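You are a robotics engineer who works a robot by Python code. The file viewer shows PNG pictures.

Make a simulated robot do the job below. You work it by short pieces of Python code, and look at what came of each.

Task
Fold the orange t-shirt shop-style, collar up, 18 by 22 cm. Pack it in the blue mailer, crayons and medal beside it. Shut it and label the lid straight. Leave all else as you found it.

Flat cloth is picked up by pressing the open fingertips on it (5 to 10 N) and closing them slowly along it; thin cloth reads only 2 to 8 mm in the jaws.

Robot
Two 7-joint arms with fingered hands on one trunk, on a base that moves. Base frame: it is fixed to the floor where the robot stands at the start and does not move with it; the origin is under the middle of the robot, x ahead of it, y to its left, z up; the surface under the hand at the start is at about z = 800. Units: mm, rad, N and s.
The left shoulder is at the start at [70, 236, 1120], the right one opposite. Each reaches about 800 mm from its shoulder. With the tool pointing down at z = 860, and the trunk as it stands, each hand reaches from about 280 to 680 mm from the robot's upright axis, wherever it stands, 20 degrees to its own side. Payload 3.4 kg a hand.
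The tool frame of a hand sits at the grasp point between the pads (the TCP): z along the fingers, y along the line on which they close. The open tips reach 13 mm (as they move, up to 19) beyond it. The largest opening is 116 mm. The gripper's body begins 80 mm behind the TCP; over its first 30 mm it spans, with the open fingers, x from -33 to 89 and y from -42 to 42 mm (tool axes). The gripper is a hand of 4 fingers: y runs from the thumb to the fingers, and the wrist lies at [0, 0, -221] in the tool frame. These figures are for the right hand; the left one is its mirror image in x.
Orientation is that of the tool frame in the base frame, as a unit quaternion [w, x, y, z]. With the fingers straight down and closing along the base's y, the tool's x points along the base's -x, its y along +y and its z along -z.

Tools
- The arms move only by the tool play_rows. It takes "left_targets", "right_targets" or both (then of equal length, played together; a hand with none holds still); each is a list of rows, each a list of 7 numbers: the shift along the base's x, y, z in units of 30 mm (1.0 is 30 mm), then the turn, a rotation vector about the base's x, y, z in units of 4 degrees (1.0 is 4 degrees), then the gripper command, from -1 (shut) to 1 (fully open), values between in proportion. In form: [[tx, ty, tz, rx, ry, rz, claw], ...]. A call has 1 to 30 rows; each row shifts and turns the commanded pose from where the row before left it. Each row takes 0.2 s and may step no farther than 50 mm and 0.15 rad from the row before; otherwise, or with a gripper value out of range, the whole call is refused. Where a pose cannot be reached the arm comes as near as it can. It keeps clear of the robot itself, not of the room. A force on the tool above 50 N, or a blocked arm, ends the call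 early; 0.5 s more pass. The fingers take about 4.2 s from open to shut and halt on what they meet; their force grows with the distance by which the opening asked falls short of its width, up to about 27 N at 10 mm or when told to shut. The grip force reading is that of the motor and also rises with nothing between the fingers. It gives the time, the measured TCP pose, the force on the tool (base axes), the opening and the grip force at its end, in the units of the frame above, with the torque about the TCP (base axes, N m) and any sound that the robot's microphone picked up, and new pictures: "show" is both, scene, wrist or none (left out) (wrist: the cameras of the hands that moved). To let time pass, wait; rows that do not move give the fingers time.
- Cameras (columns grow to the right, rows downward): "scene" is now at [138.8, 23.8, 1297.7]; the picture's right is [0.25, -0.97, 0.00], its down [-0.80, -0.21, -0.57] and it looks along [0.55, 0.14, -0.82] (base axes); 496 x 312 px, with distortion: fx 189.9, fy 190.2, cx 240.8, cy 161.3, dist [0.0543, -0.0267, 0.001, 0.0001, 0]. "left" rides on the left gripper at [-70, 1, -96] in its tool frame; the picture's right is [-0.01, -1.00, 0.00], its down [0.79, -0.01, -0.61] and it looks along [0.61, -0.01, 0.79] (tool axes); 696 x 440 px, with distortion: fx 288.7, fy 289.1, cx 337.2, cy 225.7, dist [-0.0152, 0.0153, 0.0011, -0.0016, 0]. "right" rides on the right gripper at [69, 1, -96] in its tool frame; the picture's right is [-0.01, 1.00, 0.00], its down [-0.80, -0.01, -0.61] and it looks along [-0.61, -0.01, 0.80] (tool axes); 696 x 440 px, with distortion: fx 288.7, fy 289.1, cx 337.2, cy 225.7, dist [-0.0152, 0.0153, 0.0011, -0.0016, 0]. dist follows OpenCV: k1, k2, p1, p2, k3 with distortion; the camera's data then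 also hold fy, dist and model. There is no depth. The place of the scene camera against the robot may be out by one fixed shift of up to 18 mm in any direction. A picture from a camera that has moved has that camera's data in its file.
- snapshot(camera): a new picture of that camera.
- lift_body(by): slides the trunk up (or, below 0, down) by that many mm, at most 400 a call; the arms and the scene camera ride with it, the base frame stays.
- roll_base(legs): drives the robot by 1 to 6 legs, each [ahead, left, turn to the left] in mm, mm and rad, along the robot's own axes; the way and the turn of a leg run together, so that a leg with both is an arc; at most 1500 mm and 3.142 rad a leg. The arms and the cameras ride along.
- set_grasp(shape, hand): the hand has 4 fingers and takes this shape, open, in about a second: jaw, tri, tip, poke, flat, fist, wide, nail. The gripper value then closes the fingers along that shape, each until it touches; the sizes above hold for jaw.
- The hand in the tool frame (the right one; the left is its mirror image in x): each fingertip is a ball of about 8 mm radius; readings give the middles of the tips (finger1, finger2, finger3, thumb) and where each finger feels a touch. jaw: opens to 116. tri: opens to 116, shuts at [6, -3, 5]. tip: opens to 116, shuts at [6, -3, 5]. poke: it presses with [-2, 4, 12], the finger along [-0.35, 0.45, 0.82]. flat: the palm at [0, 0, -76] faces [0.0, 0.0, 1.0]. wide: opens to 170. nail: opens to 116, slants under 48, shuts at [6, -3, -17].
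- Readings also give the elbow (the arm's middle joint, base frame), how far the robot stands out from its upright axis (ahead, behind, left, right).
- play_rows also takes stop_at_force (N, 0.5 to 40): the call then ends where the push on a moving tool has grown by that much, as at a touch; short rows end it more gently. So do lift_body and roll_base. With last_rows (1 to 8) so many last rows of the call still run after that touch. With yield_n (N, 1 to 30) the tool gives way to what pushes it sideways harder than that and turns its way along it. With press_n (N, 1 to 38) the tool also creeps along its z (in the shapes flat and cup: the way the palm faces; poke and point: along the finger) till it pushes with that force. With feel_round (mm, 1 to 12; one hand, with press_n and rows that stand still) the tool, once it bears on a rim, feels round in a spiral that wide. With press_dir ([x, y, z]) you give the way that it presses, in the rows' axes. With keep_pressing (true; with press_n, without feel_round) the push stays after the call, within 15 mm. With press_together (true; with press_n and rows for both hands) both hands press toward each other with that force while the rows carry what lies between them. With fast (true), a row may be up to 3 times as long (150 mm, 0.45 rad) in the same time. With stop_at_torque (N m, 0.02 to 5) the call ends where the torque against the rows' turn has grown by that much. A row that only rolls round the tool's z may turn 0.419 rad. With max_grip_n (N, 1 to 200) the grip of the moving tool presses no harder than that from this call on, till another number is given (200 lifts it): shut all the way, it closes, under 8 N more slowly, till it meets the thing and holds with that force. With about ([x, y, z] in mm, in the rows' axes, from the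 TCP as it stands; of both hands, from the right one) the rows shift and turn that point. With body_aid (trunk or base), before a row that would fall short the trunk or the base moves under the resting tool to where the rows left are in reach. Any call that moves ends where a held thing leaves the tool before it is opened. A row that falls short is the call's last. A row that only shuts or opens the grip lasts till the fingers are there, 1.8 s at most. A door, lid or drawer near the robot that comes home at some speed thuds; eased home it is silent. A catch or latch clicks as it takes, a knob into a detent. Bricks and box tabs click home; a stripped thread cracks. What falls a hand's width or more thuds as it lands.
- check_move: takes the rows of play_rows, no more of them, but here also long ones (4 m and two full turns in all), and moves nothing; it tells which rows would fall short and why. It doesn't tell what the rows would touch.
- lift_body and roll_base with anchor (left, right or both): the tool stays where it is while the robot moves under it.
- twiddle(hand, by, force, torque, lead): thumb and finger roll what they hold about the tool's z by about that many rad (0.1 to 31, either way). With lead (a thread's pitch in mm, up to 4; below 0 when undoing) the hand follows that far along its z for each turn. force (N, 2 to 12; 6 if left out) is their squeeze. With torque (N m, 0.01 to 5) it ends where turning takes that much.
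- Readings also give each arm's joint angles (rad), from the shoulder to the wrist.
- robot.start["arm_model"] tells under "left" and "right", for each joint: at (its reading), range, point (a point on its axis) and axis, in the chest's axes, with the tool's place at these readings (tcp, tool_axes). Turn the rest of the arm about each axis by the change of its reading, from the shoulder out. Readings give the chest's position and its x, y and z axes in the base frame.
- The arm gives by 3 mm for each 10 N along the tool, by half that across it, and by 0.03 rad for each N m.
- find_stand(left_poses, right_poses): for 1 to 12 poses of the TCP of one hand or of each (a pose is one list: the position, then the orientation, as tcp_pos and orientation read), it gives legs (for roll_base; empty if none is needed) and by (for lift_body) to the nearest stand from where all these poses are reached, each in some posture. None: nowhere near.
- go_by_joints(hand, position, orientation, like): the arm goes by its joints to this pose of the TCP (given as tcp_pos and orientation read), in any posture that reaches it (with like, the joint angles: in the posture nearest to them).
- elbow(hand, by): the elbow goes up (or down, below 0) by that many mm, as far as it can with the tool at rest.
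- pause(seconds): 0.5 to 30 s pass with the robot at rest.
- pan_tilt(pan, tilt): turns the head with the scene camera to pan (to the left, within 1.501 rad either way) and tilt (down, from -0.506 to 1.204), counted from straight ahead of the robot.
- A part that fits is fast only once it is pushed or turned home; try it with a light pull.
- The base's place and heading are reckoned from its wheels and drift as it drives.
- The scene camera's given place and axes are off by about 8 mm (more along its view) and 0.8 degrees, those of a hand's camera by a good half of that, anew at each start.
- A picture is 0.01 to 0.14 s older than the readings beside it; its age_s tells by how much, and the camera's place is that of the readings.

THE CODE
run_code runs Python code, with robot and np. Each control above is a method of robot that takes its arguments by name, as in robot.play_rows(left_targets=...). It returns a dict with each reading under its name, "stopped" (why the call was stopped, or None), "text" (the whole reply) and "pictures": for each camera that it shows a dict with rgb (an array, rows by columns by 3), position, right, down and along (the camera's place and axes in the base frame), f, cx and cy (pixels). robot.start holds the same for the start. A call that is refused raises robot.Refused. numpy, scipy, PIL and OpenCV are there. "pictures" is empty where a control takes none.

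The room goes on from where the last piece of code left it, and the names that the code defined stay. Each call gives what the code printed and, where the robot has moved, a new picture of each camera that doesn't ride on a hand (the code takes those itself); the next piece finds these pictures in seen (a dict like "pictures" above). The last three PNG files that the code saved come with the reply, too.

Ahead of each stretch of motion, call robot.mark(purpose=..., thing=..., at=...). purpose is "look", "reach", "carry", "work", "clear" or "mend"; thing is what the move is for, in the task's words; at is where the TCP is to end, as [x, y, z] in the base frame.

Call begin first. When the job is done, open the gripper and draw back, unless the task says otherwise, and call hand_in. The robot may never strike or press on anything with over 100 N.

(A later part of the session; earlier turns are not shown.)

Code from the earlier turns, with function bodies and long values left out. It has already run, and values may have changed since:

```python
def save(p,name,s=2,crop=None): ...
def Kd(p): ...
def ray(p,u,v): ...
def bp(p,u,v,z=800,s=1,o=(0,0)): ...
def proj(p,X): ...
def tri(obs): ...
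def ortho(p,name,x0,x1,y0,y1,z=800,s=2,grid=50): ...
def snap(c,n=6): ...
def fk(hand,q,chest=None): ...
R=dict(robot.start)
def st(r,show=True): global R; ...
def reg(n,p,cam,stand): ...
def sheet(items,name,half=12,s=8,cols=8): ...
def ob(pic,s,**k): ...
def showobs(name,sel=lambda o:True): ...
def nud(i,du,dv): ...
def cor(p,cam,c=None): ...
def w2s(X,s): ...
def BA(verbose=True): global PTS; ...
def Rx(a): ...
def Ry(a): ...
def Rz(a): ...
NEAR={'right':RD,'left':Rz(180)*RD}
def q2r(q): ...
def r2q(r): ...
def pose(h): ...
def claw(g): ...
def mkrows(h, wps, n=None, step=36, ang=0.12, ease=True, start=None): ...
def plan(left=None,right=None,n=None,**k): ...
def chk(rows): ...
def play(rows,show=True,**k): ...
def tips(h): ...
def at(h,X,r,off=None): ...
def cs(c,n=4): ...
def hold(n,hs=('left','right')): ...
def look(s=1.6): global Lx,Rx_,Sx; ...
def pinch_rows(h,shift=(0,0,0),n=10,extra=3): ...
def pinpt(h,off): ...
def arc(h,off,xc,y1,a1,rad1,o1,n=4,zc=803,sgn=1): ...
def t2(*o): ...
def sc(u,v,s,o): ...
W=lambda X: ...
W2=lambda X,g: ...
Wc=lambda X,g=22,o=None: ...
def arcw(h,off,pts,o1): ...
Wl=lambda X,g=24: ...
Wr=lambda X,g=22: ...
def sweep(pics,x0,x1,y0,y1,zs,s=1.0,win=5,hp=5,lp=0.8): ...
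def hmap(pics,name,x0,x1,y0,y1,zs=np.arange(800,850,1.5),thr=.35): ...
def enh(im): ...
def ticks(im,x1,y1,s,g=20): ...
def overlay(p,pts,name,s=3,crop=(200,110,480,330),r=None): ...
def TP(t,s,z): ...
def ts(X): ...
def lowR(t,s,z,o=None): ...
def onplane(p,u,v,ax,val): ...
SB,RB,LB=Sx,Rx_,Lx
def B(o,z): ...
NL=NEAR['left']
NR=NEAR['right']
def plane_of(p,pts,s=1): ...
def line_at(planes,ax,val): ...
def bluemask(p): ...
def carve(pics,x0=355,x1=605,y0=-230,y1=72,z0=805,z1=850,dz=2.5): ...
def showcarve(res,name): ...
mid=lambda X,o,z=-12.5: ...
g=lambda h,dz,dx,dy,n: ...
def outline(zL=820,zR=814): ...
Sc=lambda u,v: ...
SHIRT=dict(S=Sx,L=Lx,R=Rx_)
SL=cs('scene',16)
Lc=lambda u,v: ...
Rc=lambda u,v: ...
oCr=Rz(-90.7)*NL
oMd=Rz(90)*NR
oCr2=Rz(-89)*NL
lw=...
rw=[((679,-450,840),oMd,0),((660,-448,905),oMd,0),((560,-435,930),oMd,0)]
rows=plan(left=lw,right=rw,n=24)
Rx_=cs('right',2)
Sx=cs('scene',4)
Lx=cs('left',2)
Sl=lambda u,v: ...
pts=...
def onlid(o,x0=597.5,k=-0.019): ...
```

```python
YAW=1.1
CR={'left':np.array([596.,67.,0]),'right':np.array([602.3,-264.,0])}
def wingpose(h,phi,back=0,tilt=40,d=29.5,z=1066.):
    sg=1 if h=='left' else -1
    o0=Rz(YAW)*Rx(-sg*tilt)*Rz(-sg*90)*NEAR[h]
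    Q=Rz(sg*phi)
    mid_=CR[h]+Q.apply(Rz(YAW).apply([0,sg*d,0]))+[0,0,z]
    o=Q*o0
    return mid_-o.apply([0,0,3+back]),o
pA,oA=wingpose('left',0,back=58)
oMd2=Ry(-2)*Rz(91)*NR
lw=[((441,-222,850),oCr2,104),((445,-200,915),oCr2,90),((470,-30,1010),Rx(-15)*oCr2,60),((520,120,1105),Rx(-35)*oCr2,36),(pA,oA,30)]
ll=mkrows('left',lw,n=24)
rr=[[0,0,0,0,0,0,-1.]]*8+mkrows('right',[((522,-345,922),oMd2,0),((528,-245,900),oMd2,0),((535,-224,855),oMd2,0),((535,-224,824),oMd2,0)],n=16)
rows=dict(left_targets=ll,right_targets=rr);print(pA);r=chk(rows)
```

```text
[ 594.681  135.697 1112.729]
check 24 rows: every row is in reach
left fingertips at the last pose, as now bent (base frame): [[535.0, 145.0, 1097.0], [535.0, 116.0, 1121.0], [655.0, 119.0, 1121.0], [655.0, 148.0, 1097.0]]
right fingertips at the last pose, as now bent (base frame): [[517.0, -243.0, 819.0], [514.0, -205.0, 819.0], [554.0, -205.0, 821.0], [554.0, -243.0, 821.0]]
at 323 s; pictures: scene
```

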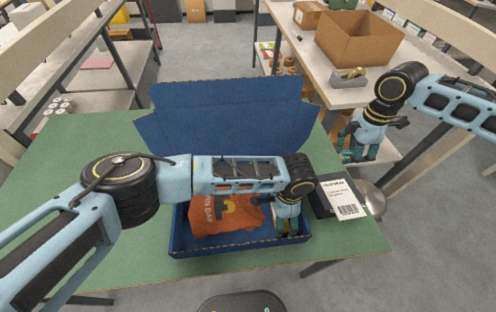

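```python
robot.mark(purpose='carry',thing='medal',at=[535.,-224.,817.])
r=play(rows)
r=play(dict(right_targets=[[0,0,-2.0/30,0,0,0,-1.]]*4),stop_at_force=3)
Rx_=cs('right',2);save(Rx_,'a.png',1.5)
Lx=cs('left',6);save(Lx,'b.png',1.9);Sx=cs('scene',4);save(Sx,'c.png',3)
```

```text
t 329.6 stopped None base [83.1, -85.9, 0.01] chest [87.2, -86.2, 1195.8]
  left [595.0, 135.8, 1113.0] [0.239, 0.671, -0.658, 0.245] F [0.3, -1.4, -1.5] gap 30.8 gf 0.1 q [1.37, 1.0, -1.01, 1.49, 2.04, -1.59, -2.57] el [318.0, 368.0, 1177.0]
  right [535.4, -223.4, 823.9] [-0.011, 0.713, -0.701, 0.012] F [-0.7, 0.5, 0.9] gap 23.7 gf 5.9 q [1.3, 0.7, -1.71, 1.77, 1.26, -1.3, -2.02] el [375.0, -475.0, 1132.0]
  > right_touch: [[13.5, 14.9, 5.4], [-14.9, 16.1, 5.0], [-14.2, -14.9, 5.7], [14.2, -15.5, 4.6]]
  > left joints allow a turn about the tool's z of: [0.349, -5.76]
  > right joints allow a turn about the tool's z of: [5.934, -0.873]
t 330.7 stopped None base [83.1, -85.9, 0.01] chest [87.0, -86.1, 1195.8]
  left [594.8, 135.9, 1113.1] [0.239, 0.67, -0.658, 0.245] F [0.1, -1.4, -1.5] gap 30.8 gf 0.0 q [1.37, 1.0, -1.01, 1.49, 2.04, -1.59, -2.57] el [318.0, 368.0, 1177.0]
  right [535.1, -223.9, 817.8] [-0.01, 0.713, -0.701, 0.012] F [0.1, -0.3, 3.3] gap 23.7 gf 6.0 q [1.29, 0.7, -1.71, 1.76, 1.26, -1.29, -2.02] el [375.0, -474.0, 1129.0]
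  > right_touch: [[14.8, 15.7, 6.8], [-14.7, 15.4, 5.5], [-14.4, -14.8, 5.1], [14.1, -15.7, 4.7]]
  > right joints allow a turn about the tool's z of: [5.934, -0.873]
at 331 s; pictures: scene, a.png, b.png, c.png
```

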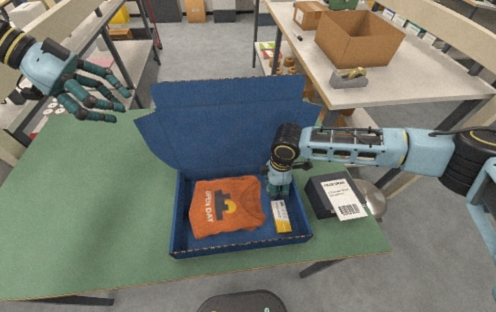

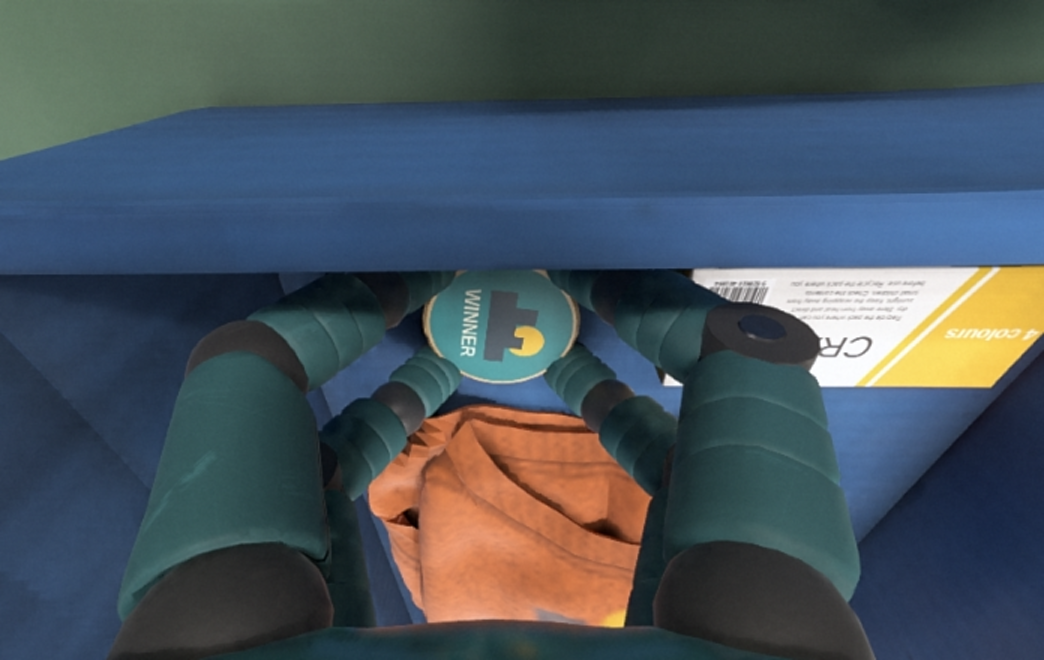

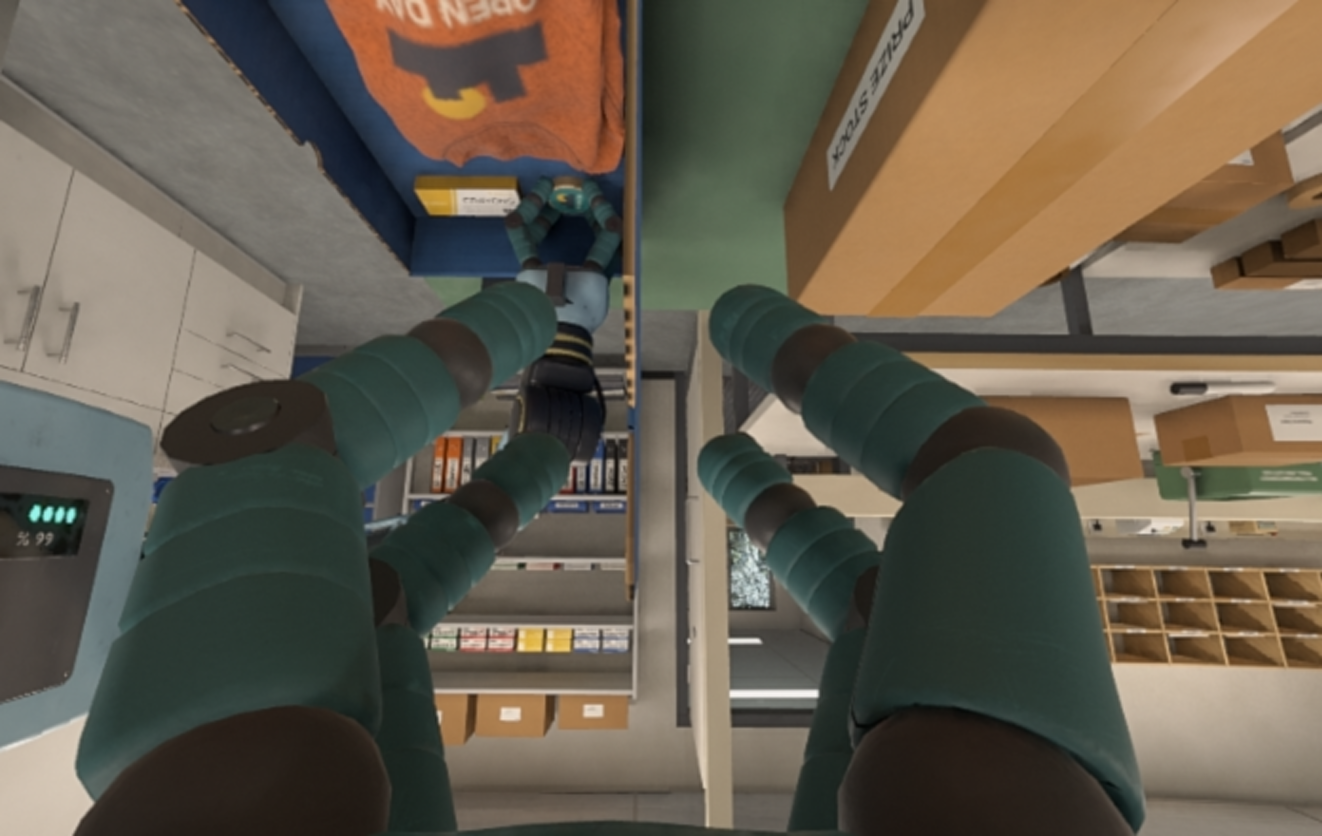

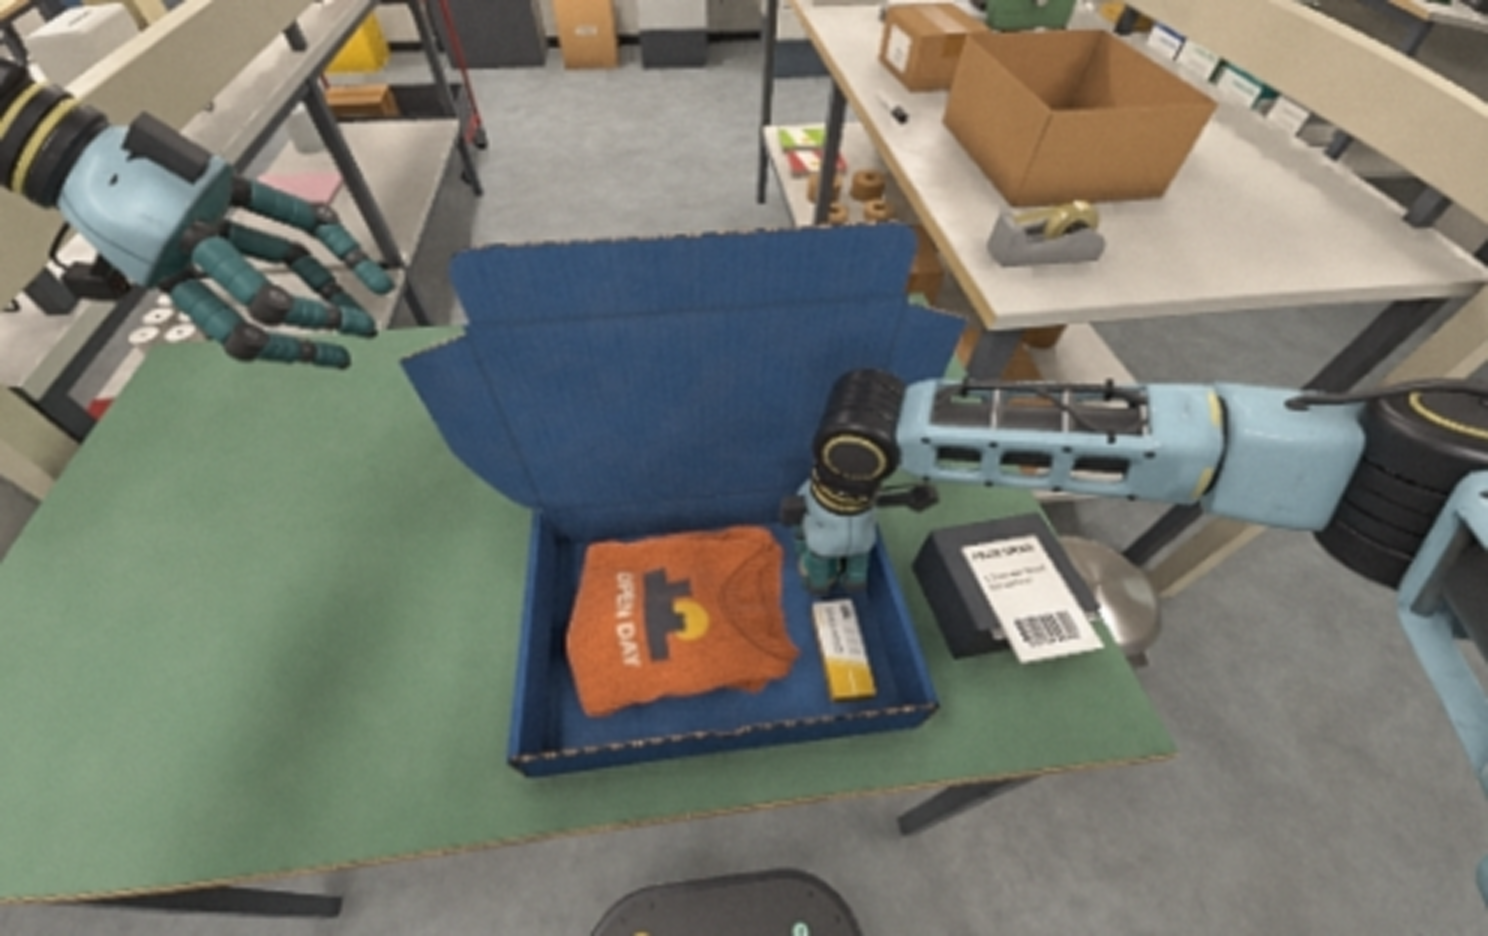

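```python
robot.mark(purpose='clear',thing='medal',at=[533.,-224.,900.])
r=play(dict(right_targets=[[0,0,0,0,0,0,claw(37)]]*2),False)
pA,oA=wingpose('right',0,back=58)
rows=plan(right=[((534,-224,850),oMd2,37),((528,-235,915),oMd2,34),((515,-295,1010),Rx(18)*oMd2,31),((535,-328,1105),Rx(36)*oMd2,30),(pA,oA,30)],n=18)
for row in rows['right_targets']: row[6]=claw(37)
for row in rows['right_targets'][5:]: row[6]=claw(30)
r=chk(rows)
robot.mark(purpose='reach',thing='lid of the blue mailer',at=[float(v) for v in wingpose('right',0)[0]])
if 'every row' in r['text']:
    r=play(rows)
    Lx=cs('left',6);Rx_=cs('right',6);Sx=cs('scene',12)
    save(Rx_,'a.png',1.9);save(Sx,'b.png',3);save(Sx,'c.png',9,crop=(160,155,325,265));SP=Sx
```

```text
check 18 rows: every row is in reach
right fingertips at the last pose, as now bent (base frame): [[576.0, -345.0, 1095.0], [574.0, -316.0, 1120.0], [630.0, -314.0, 1119.0], [630.0, -343.0, 1095.0]]
t 336.2 stopped None base [83.1, -85.9, 0.01] chest [87.0, -87.0, 1196.2]
  left [594.7, 134.7, 1112.8] [0.239, 0.67, -0.658, 0.245] F [0.4, -1.3, -1.5] gap 30.8 gf 0.0 q [1.37, 1.0, -1.01, 1.49, 2.04, -1.59, -2.57] el [317.0, 368.0, 1177.0]
  right [603.1, -333.4, 1111.0] [-0.239, 0.67, -0.659, -0.243] F [-2.0, -0.9, 0.5] gap 29.9 gf 0.0 q [1.56, 1.06, -1.28, 1.4, 2.17, -1.58, -2.72] el [316.0, -546.0, 1202.0]
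  > right joints allow a turn about the tool's z of: [5.934, -0.175]
at 336 s; pictures: scene, a.png, b.png, c.png
```

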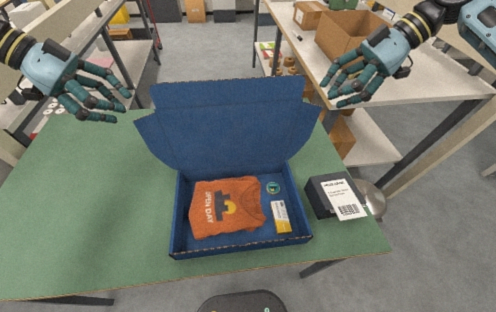

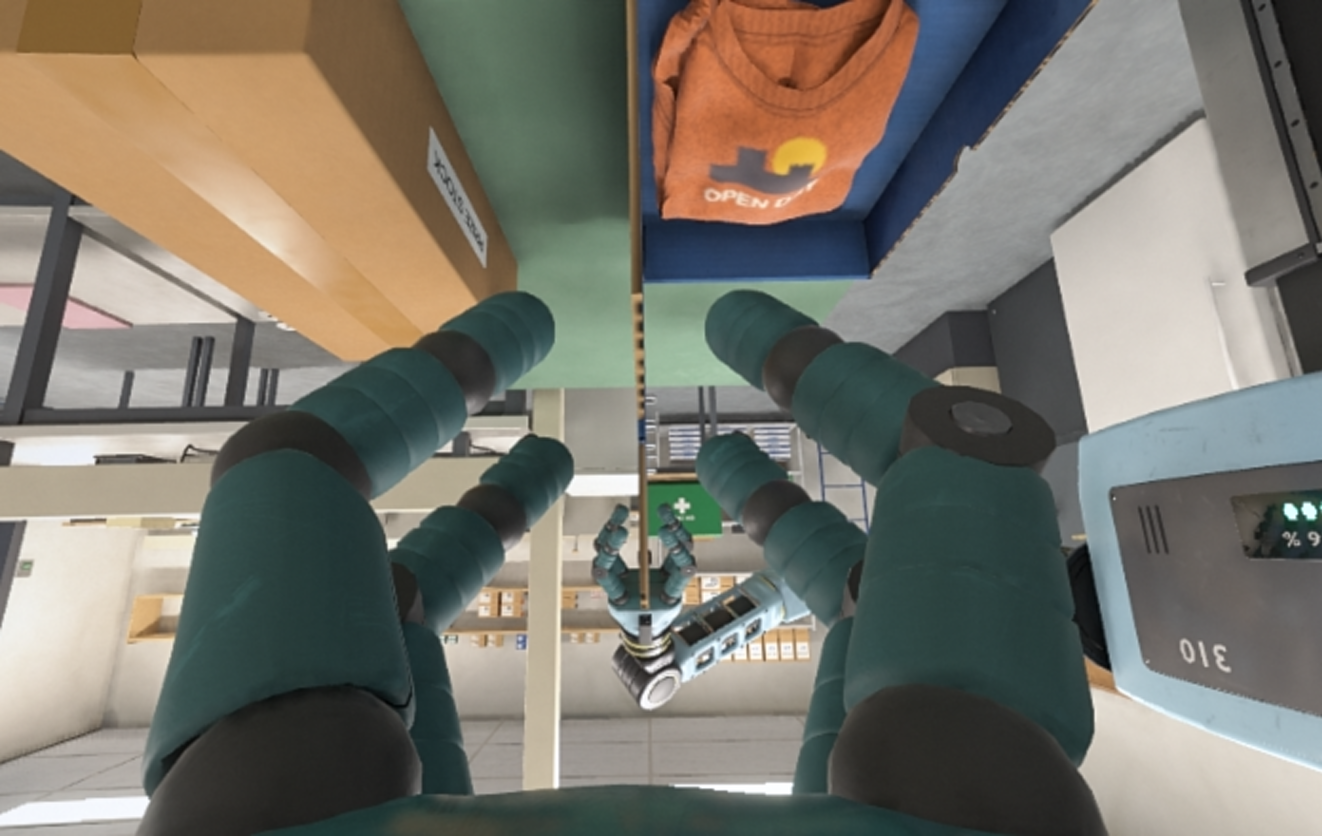

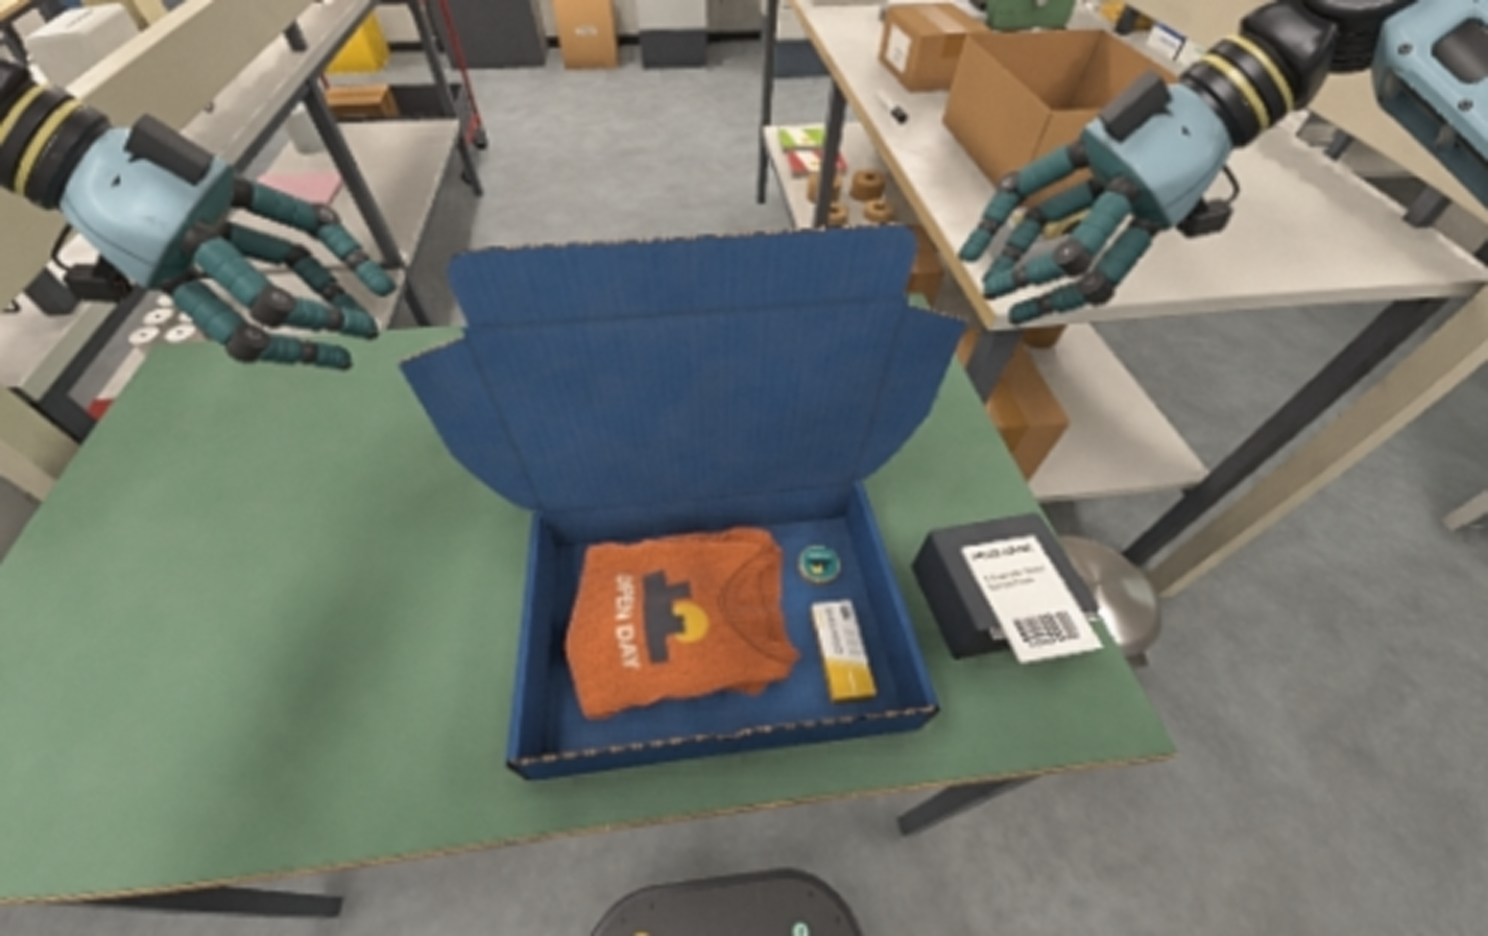

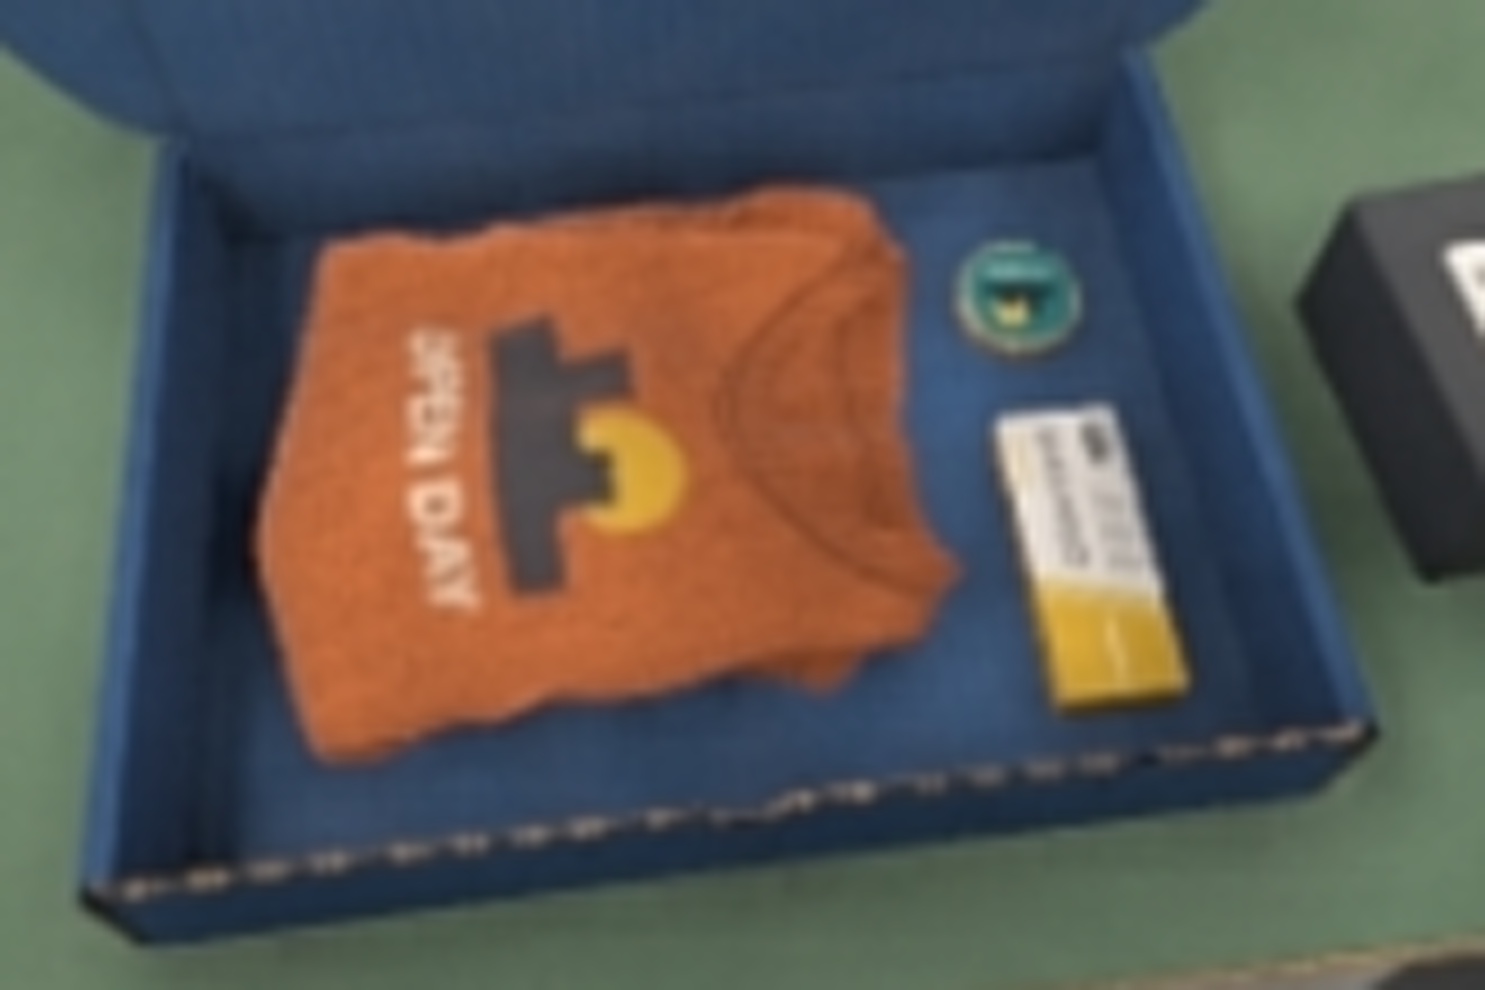

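```python
CR['right'][0]=601.6
def wrows(phis,gap=0,**k):
    return plan(left=[(*wingpose('left',p,**k),gap) for p in phis],right=[(*wingpose('right',p,**k),gap) for p in phis],ang=0.11,ease=False)
r=chk(wrows([0]+list(range(15,121,15)),gap=30))
r=chk(plan(left=[(*wingpose('left',0),30)],right=[(*wingpose('right',0),30)]))
```

```text
check 21 rows: every row is in reach
left fingertips at the last pose, as now bent (base frame): [[571.0, 26.0, 1053.0], [596.0, 41.0, 1078.0], [573.0, 80.0, 1077.0], [547.0, 65.0, 1053.0]]
right fingertips at the last pose, as now bent (base frame): [[575.0, -222.0, 1052.0], [601.0, -236.0, 1076.0], [578.0, -277.0, 1077.0], [553.0, -263.0, 1052.0]]
check 2 rows: every row is in reach
left fingertips at the last pose, as now bent (base frame): [[572.0, 111.0, 1053.0], [573.0, 82.0, 1077.0], [619.0, 82.0, 1077.0], [618.0, 112.0, 1053.0]]
right fingertips at the last pose, as now bent (base frame): [[579.0, -306.0, 1052.0], [579.0, -277.0, 1076.0], [625.0, -276.0, 1076.0], [625.0, -305.0, 1052.0]]
at 336 s; pictures: scene
```

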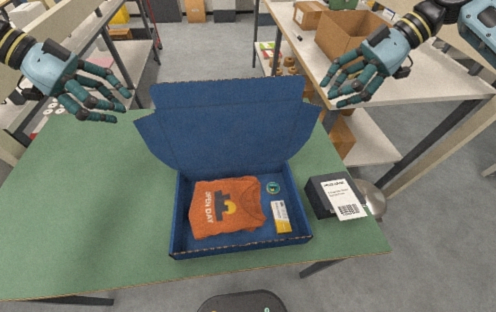

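```python
robot.mark(purpose='reach',thing='lid of the blue mailer',at=[float(v) for v in wingpose('right',0)[0]])
r=play(plan(left=[(*wingpose('left',0),30)],right=[(*wingpose('right',0),30)],n=6),False)
F0={h:(np.array(R[h+'_force']),np.array(R[h+'_wrist_torque'])) for h in ('left','right')}
r=play(dict(left_targets=[[0,0,0,0,0,0,-1.]]*3,right_targets=[[0,0,0,0,0,0,-1.]]*3),max_grip_n=12)
print(F0,R['left_wrist_torque'],R['right_wrist_torque']);print(tips('left'),tips('right'))
look(1.4)
```

```text
t 341.9 stopped None base [83.1, -85.9, 0.01] chest [87.4, -87.1, 1196.7]
  left [595.7, 98.7, 1068.1] [0.24, 0.671, -0.658, 0.244] F [0.1, -1.5, -2.1] gap 0.7 gf 12.0 q [1.28, 0.97, -1.05, 1.57, 1.99, -1.46, -2.55] el [321.0, 363.0, 1160.0]
  right [602.5, -295.1, 1067.5] [-0.24, 0.67, -0.659, -0.243] F [-1.8, -0.8, 0.6] gap 0.0 gf 11.5 q [1.5, 1.05, -1.35, 1.5, 2.15, -1.42, -2.7] el [319.0, -544.0, 1192.0]
  > left_touch: [[-19.4, 3.6, 3.4], [19.0, 2.3, 4.0], [18.8, -0.2, 3.3], [-19.3, -0.3, 3.6]]
  > right_touch: [[18.8, 2.3, 3.6], [-19.0, 1.8, 3.9], [-19.2, -1.0, 3.1], [19.7, -1.6, 4.0]]
  > left joints allow a turn about the tool's z of: [0.349, -5.76]
  > right joints allow a turn about the tool's z of: [6.109, -0.349]
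{'left': (array([ 0.6, -1.3, -1.6]), array([ 0.04,  0.12, -0.04])), 'right': (array([-1.5, -0.5,  1. ]), array([-0.01, -0.2 , -0.11]))} [-0.15, 0.14, -0.03] [0.11, -0.29, -0.17]
[[ 586.9  110.  1052.4]
 [ 588.8   81.8 1077.6]
 [ 601.1   81.7 1076.8]
 [ 600.7  111.7 1052.8]] [[ 595.5 -307.8 1052.1]
 [ 594.9 -277.8 1077.7]
 [ 609.2 -277.4 1076.7]
 [ 608.4 -307.4 1051.8]]
at 342 s; pictures: scene, a.png, b.png, c.png
```

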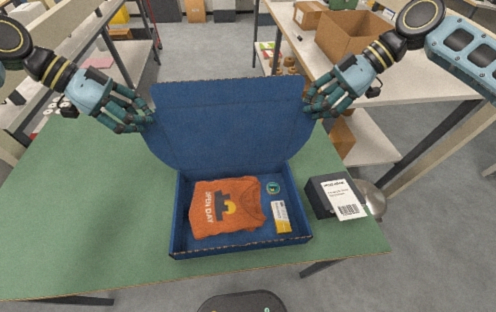

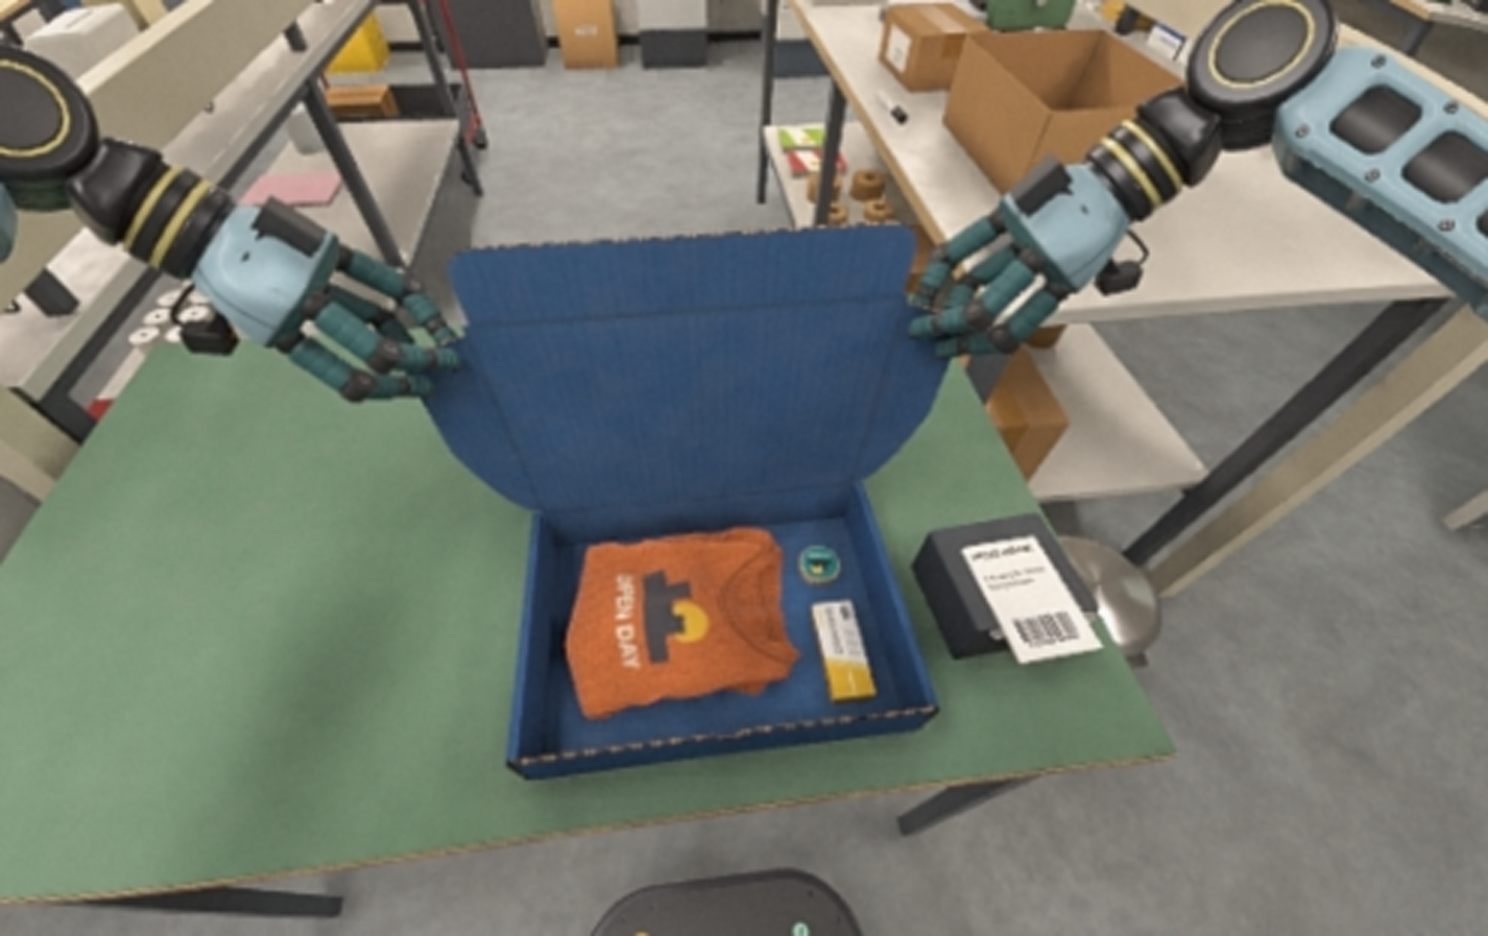

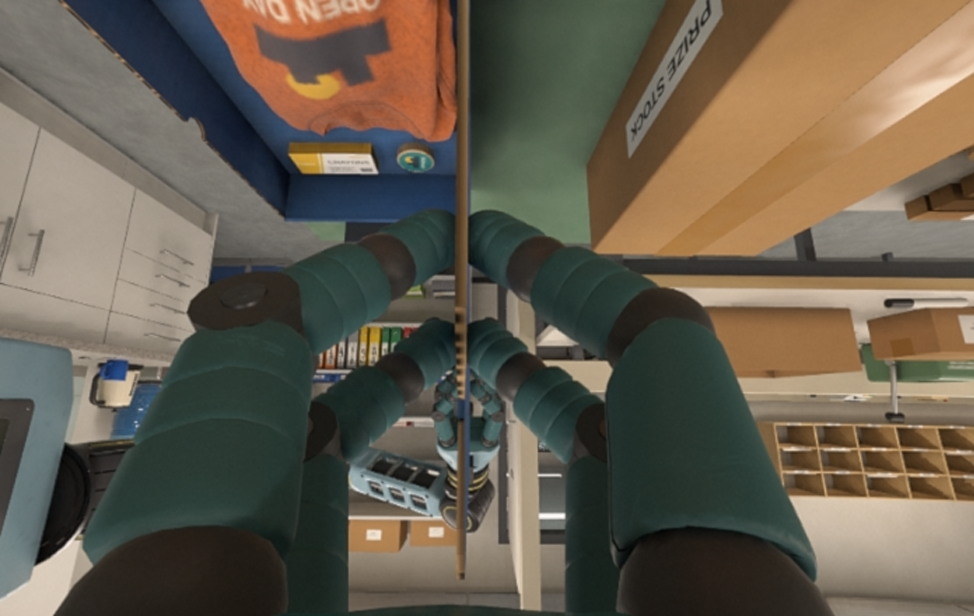

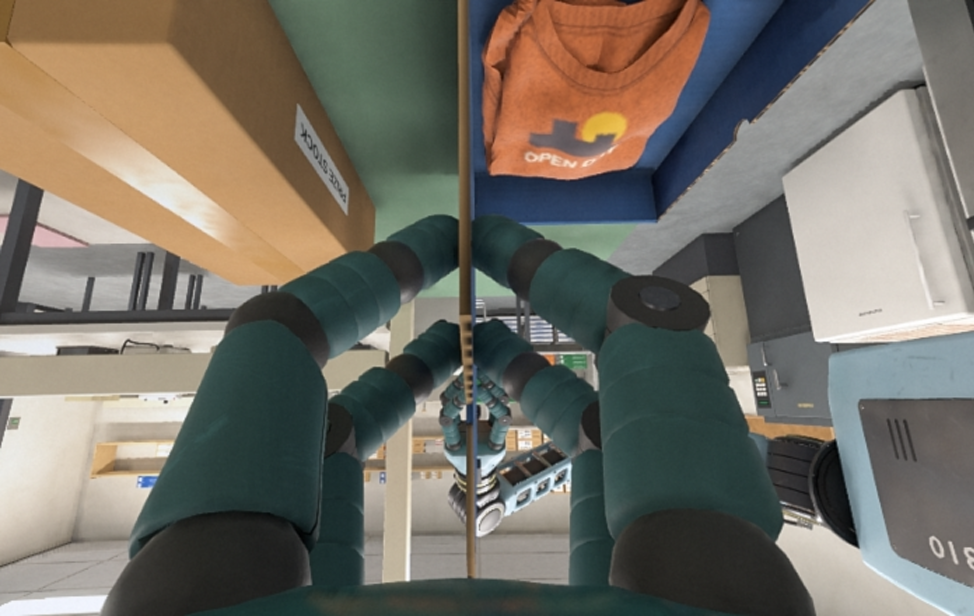

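```python
robot.mark(purpose='work',thing='lid of the blue mailer',at=[float(v) for v in wingpose('right',112)[0]])
r=play(wrows([15,30,45,60]))
print(R['left_wrist_torque'],R['right_wrist_torque']);print(tips('left'),tips('right'))
look(1.4)
```

```text
t 344.6 stopped None base [83.1, -85.9, 0.01] chest [86.4, -87.0, 1196.3]
  left [568.4, 83.7, 1069.0] [0.087, 0.911, -0.231, 0.33] F [-0.3, 4.5, -2.6] gap 2.8 gf 12.5 q [1.34, 1.21, -1.17, 2.28, 1.26, -1.17, -0.97] el [270.0, 397.0, 1180.0]
  right [574.0, -281.4, 1069.4] [0.332, -0.255, 0.904, 0.09] F [-1.6, -5.7, -0.2] gap 0.2 gf 11.8 q [1.53, 1.34, -1.37, 2.27, 1.37, -1.06, -1.12] el [249.0, -581.0, 1198.0]
  > left_touch: [[-17.8, 0.5, 3.1], [18.3, 3.0, 3.5], [17.4, 0.1, 4.4], [-19.2, -1.4, 2.7]]
  > right_touch: [[18.1, 0.2, 3.9], [-19.3, 1.7, 3.3], [-18.0, -0.6, 4.1], [18.7, -3.5, 4.0]]
  > left joints allow a turn about the tool's z of: [1.92, -4.014]
  > right joints allow a turn about the tool's z of: [4.014, -1.745]
[0.1, -0.11, 0.06] [-0.27, -0.06, -0.01]
[[ 554.5   84.2 1054.7]
 [ 579.2   67.4 1078.9]
 [ 585.9   80.  1077.7]
 [ 560.5   96.2 1054. ]] [[ 560.2 -282.3 1054.5]
 [ 585.  -266.1 1079.6]
 [ 592.6 -278.2 1078.7]
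 [ 568.7 -294.7 1054.4]]
at 345 s; pictures: scene, a.png, b.png, c.png
```

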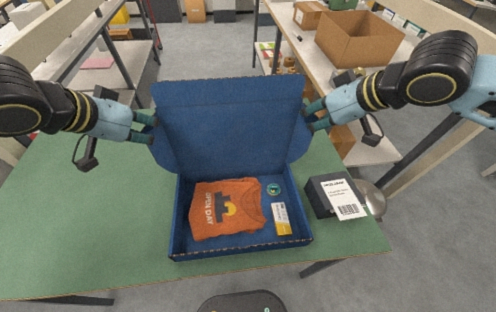

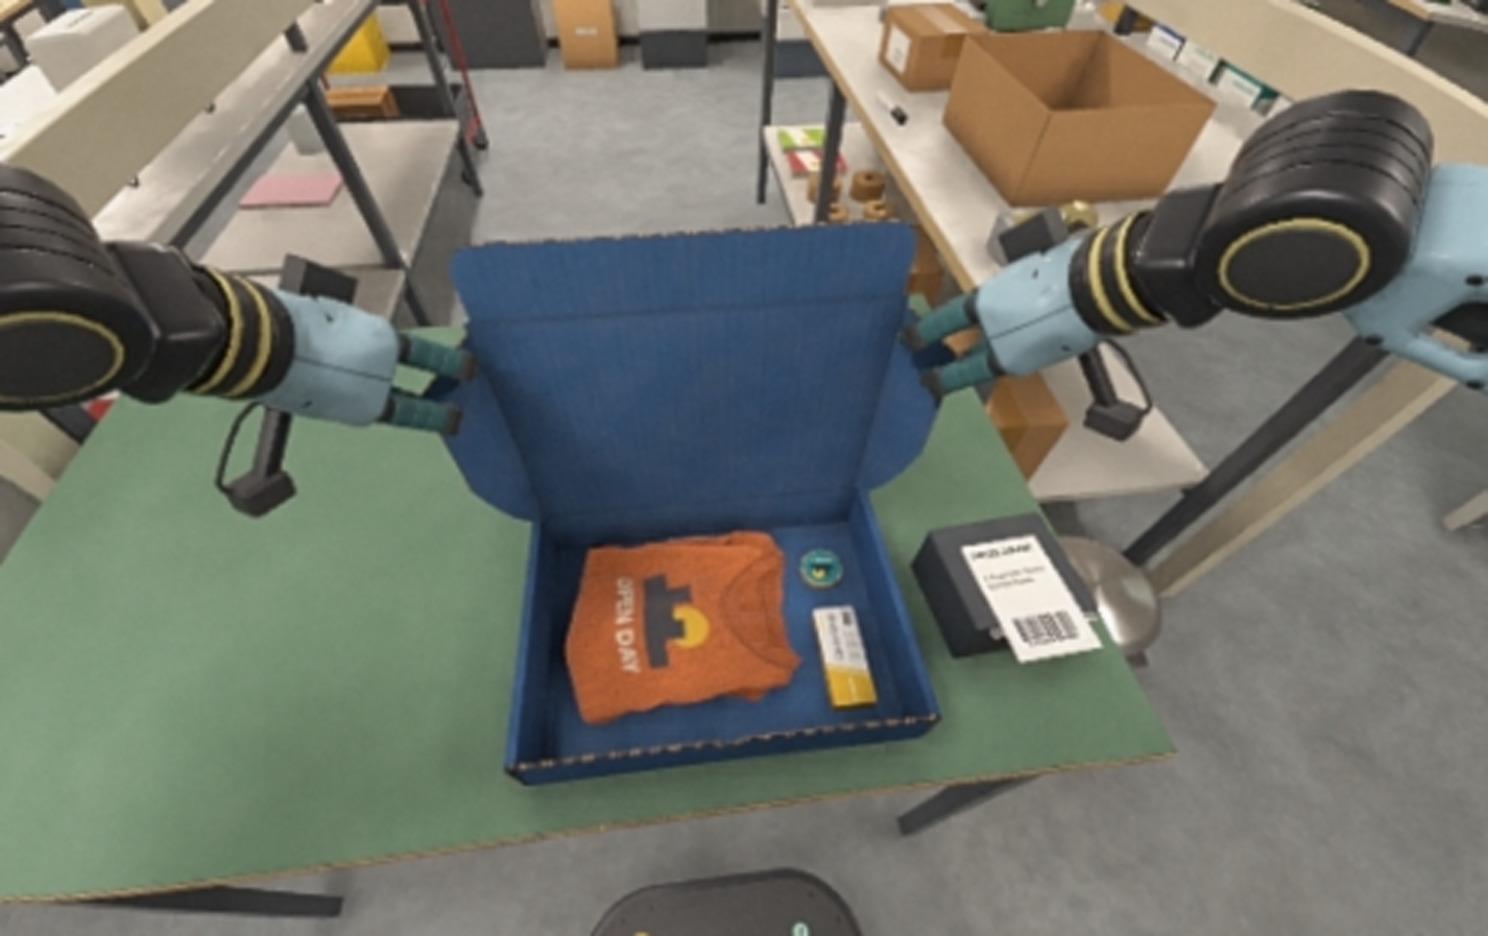

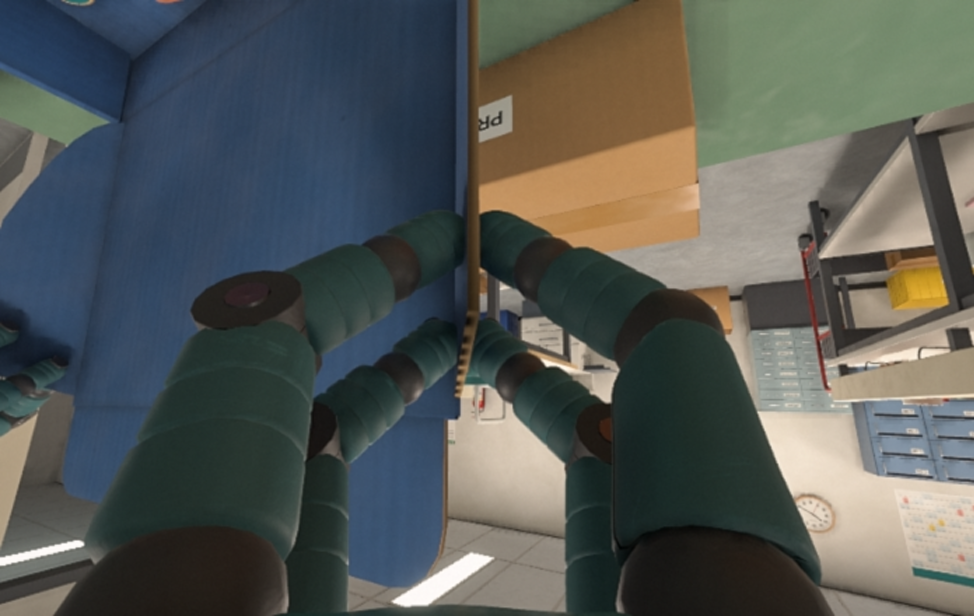

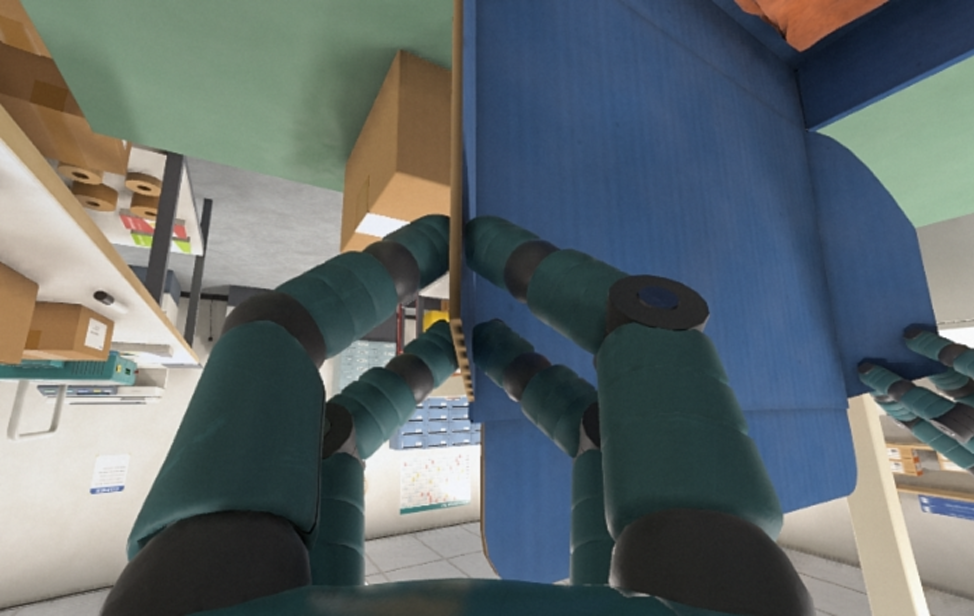

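```python
r=play(wrows([75,90,105,115]))
print(R['left_wrist_torque'],R['right_wrist_torque']);print(tips('left'),tips('right'))
look(1.4)
```

```text
t 347.3 stopped None base [83.1, -85.9, 0.01] chest [86.3, -87.9, 1196.3]
  left [566.7, 52.1, 1068.9] [-0.079, 0.915, 0.212, 0.333] F [-3.3, 4.7, 1.0] gap 3.0 gf 11.9 q [1.56, 0.62, -1.42, 2.13, 0.96, -1.92, 0.22] el [389.0, 288.0, 1199.0]
  right [572.8, -251.2, 1068.4] [0.336, 0.197, 0.919, -0.068] F [0.3, -4.7, 0.7] gap 0.5 gf 11.8 q [1.64, 0.77, -1.49, 2.2, 1.0, -1.81, 0.18] el [373.0, -490.0, 1213.0]
  > left_touch: [[-18.3, 0.7, 2.6], [18.8, 3.0, 4.5], [18.6, -0.2, 4.4], [-18.9, -1.6, 3.0]]
  > right_touch: [[18.5, 1.2, 3.9], [-18.5, 2.0, 5.2], [-17.7, -1.7, 4.0], [19.4, -1.7, 4.4]]
  > left joints allow a turn about the tool's z of: [3.316, -2.793]
  > right joints allow a turn about the tool's z of: [2.967, -3.316]
[-0.21, -0.19, -0.26] [-0.19, 0.14, -0.03]
[[ 558.2   40.4 1054.9]
 [ 585.3   52.6 1077.5]
 [ 579.8   64.2 1077.7]
 [ 551.9   53.  1053.9]] [[ 564.2 -240.1 1053.6]
 [ 591.6 -251.7 1078.7]
 [ 586.  -264.8 1077.5]
 [ 559.  -252.5 1052.8]]
at 347 s; pictures: scene, a.png, b.png, c.png
```

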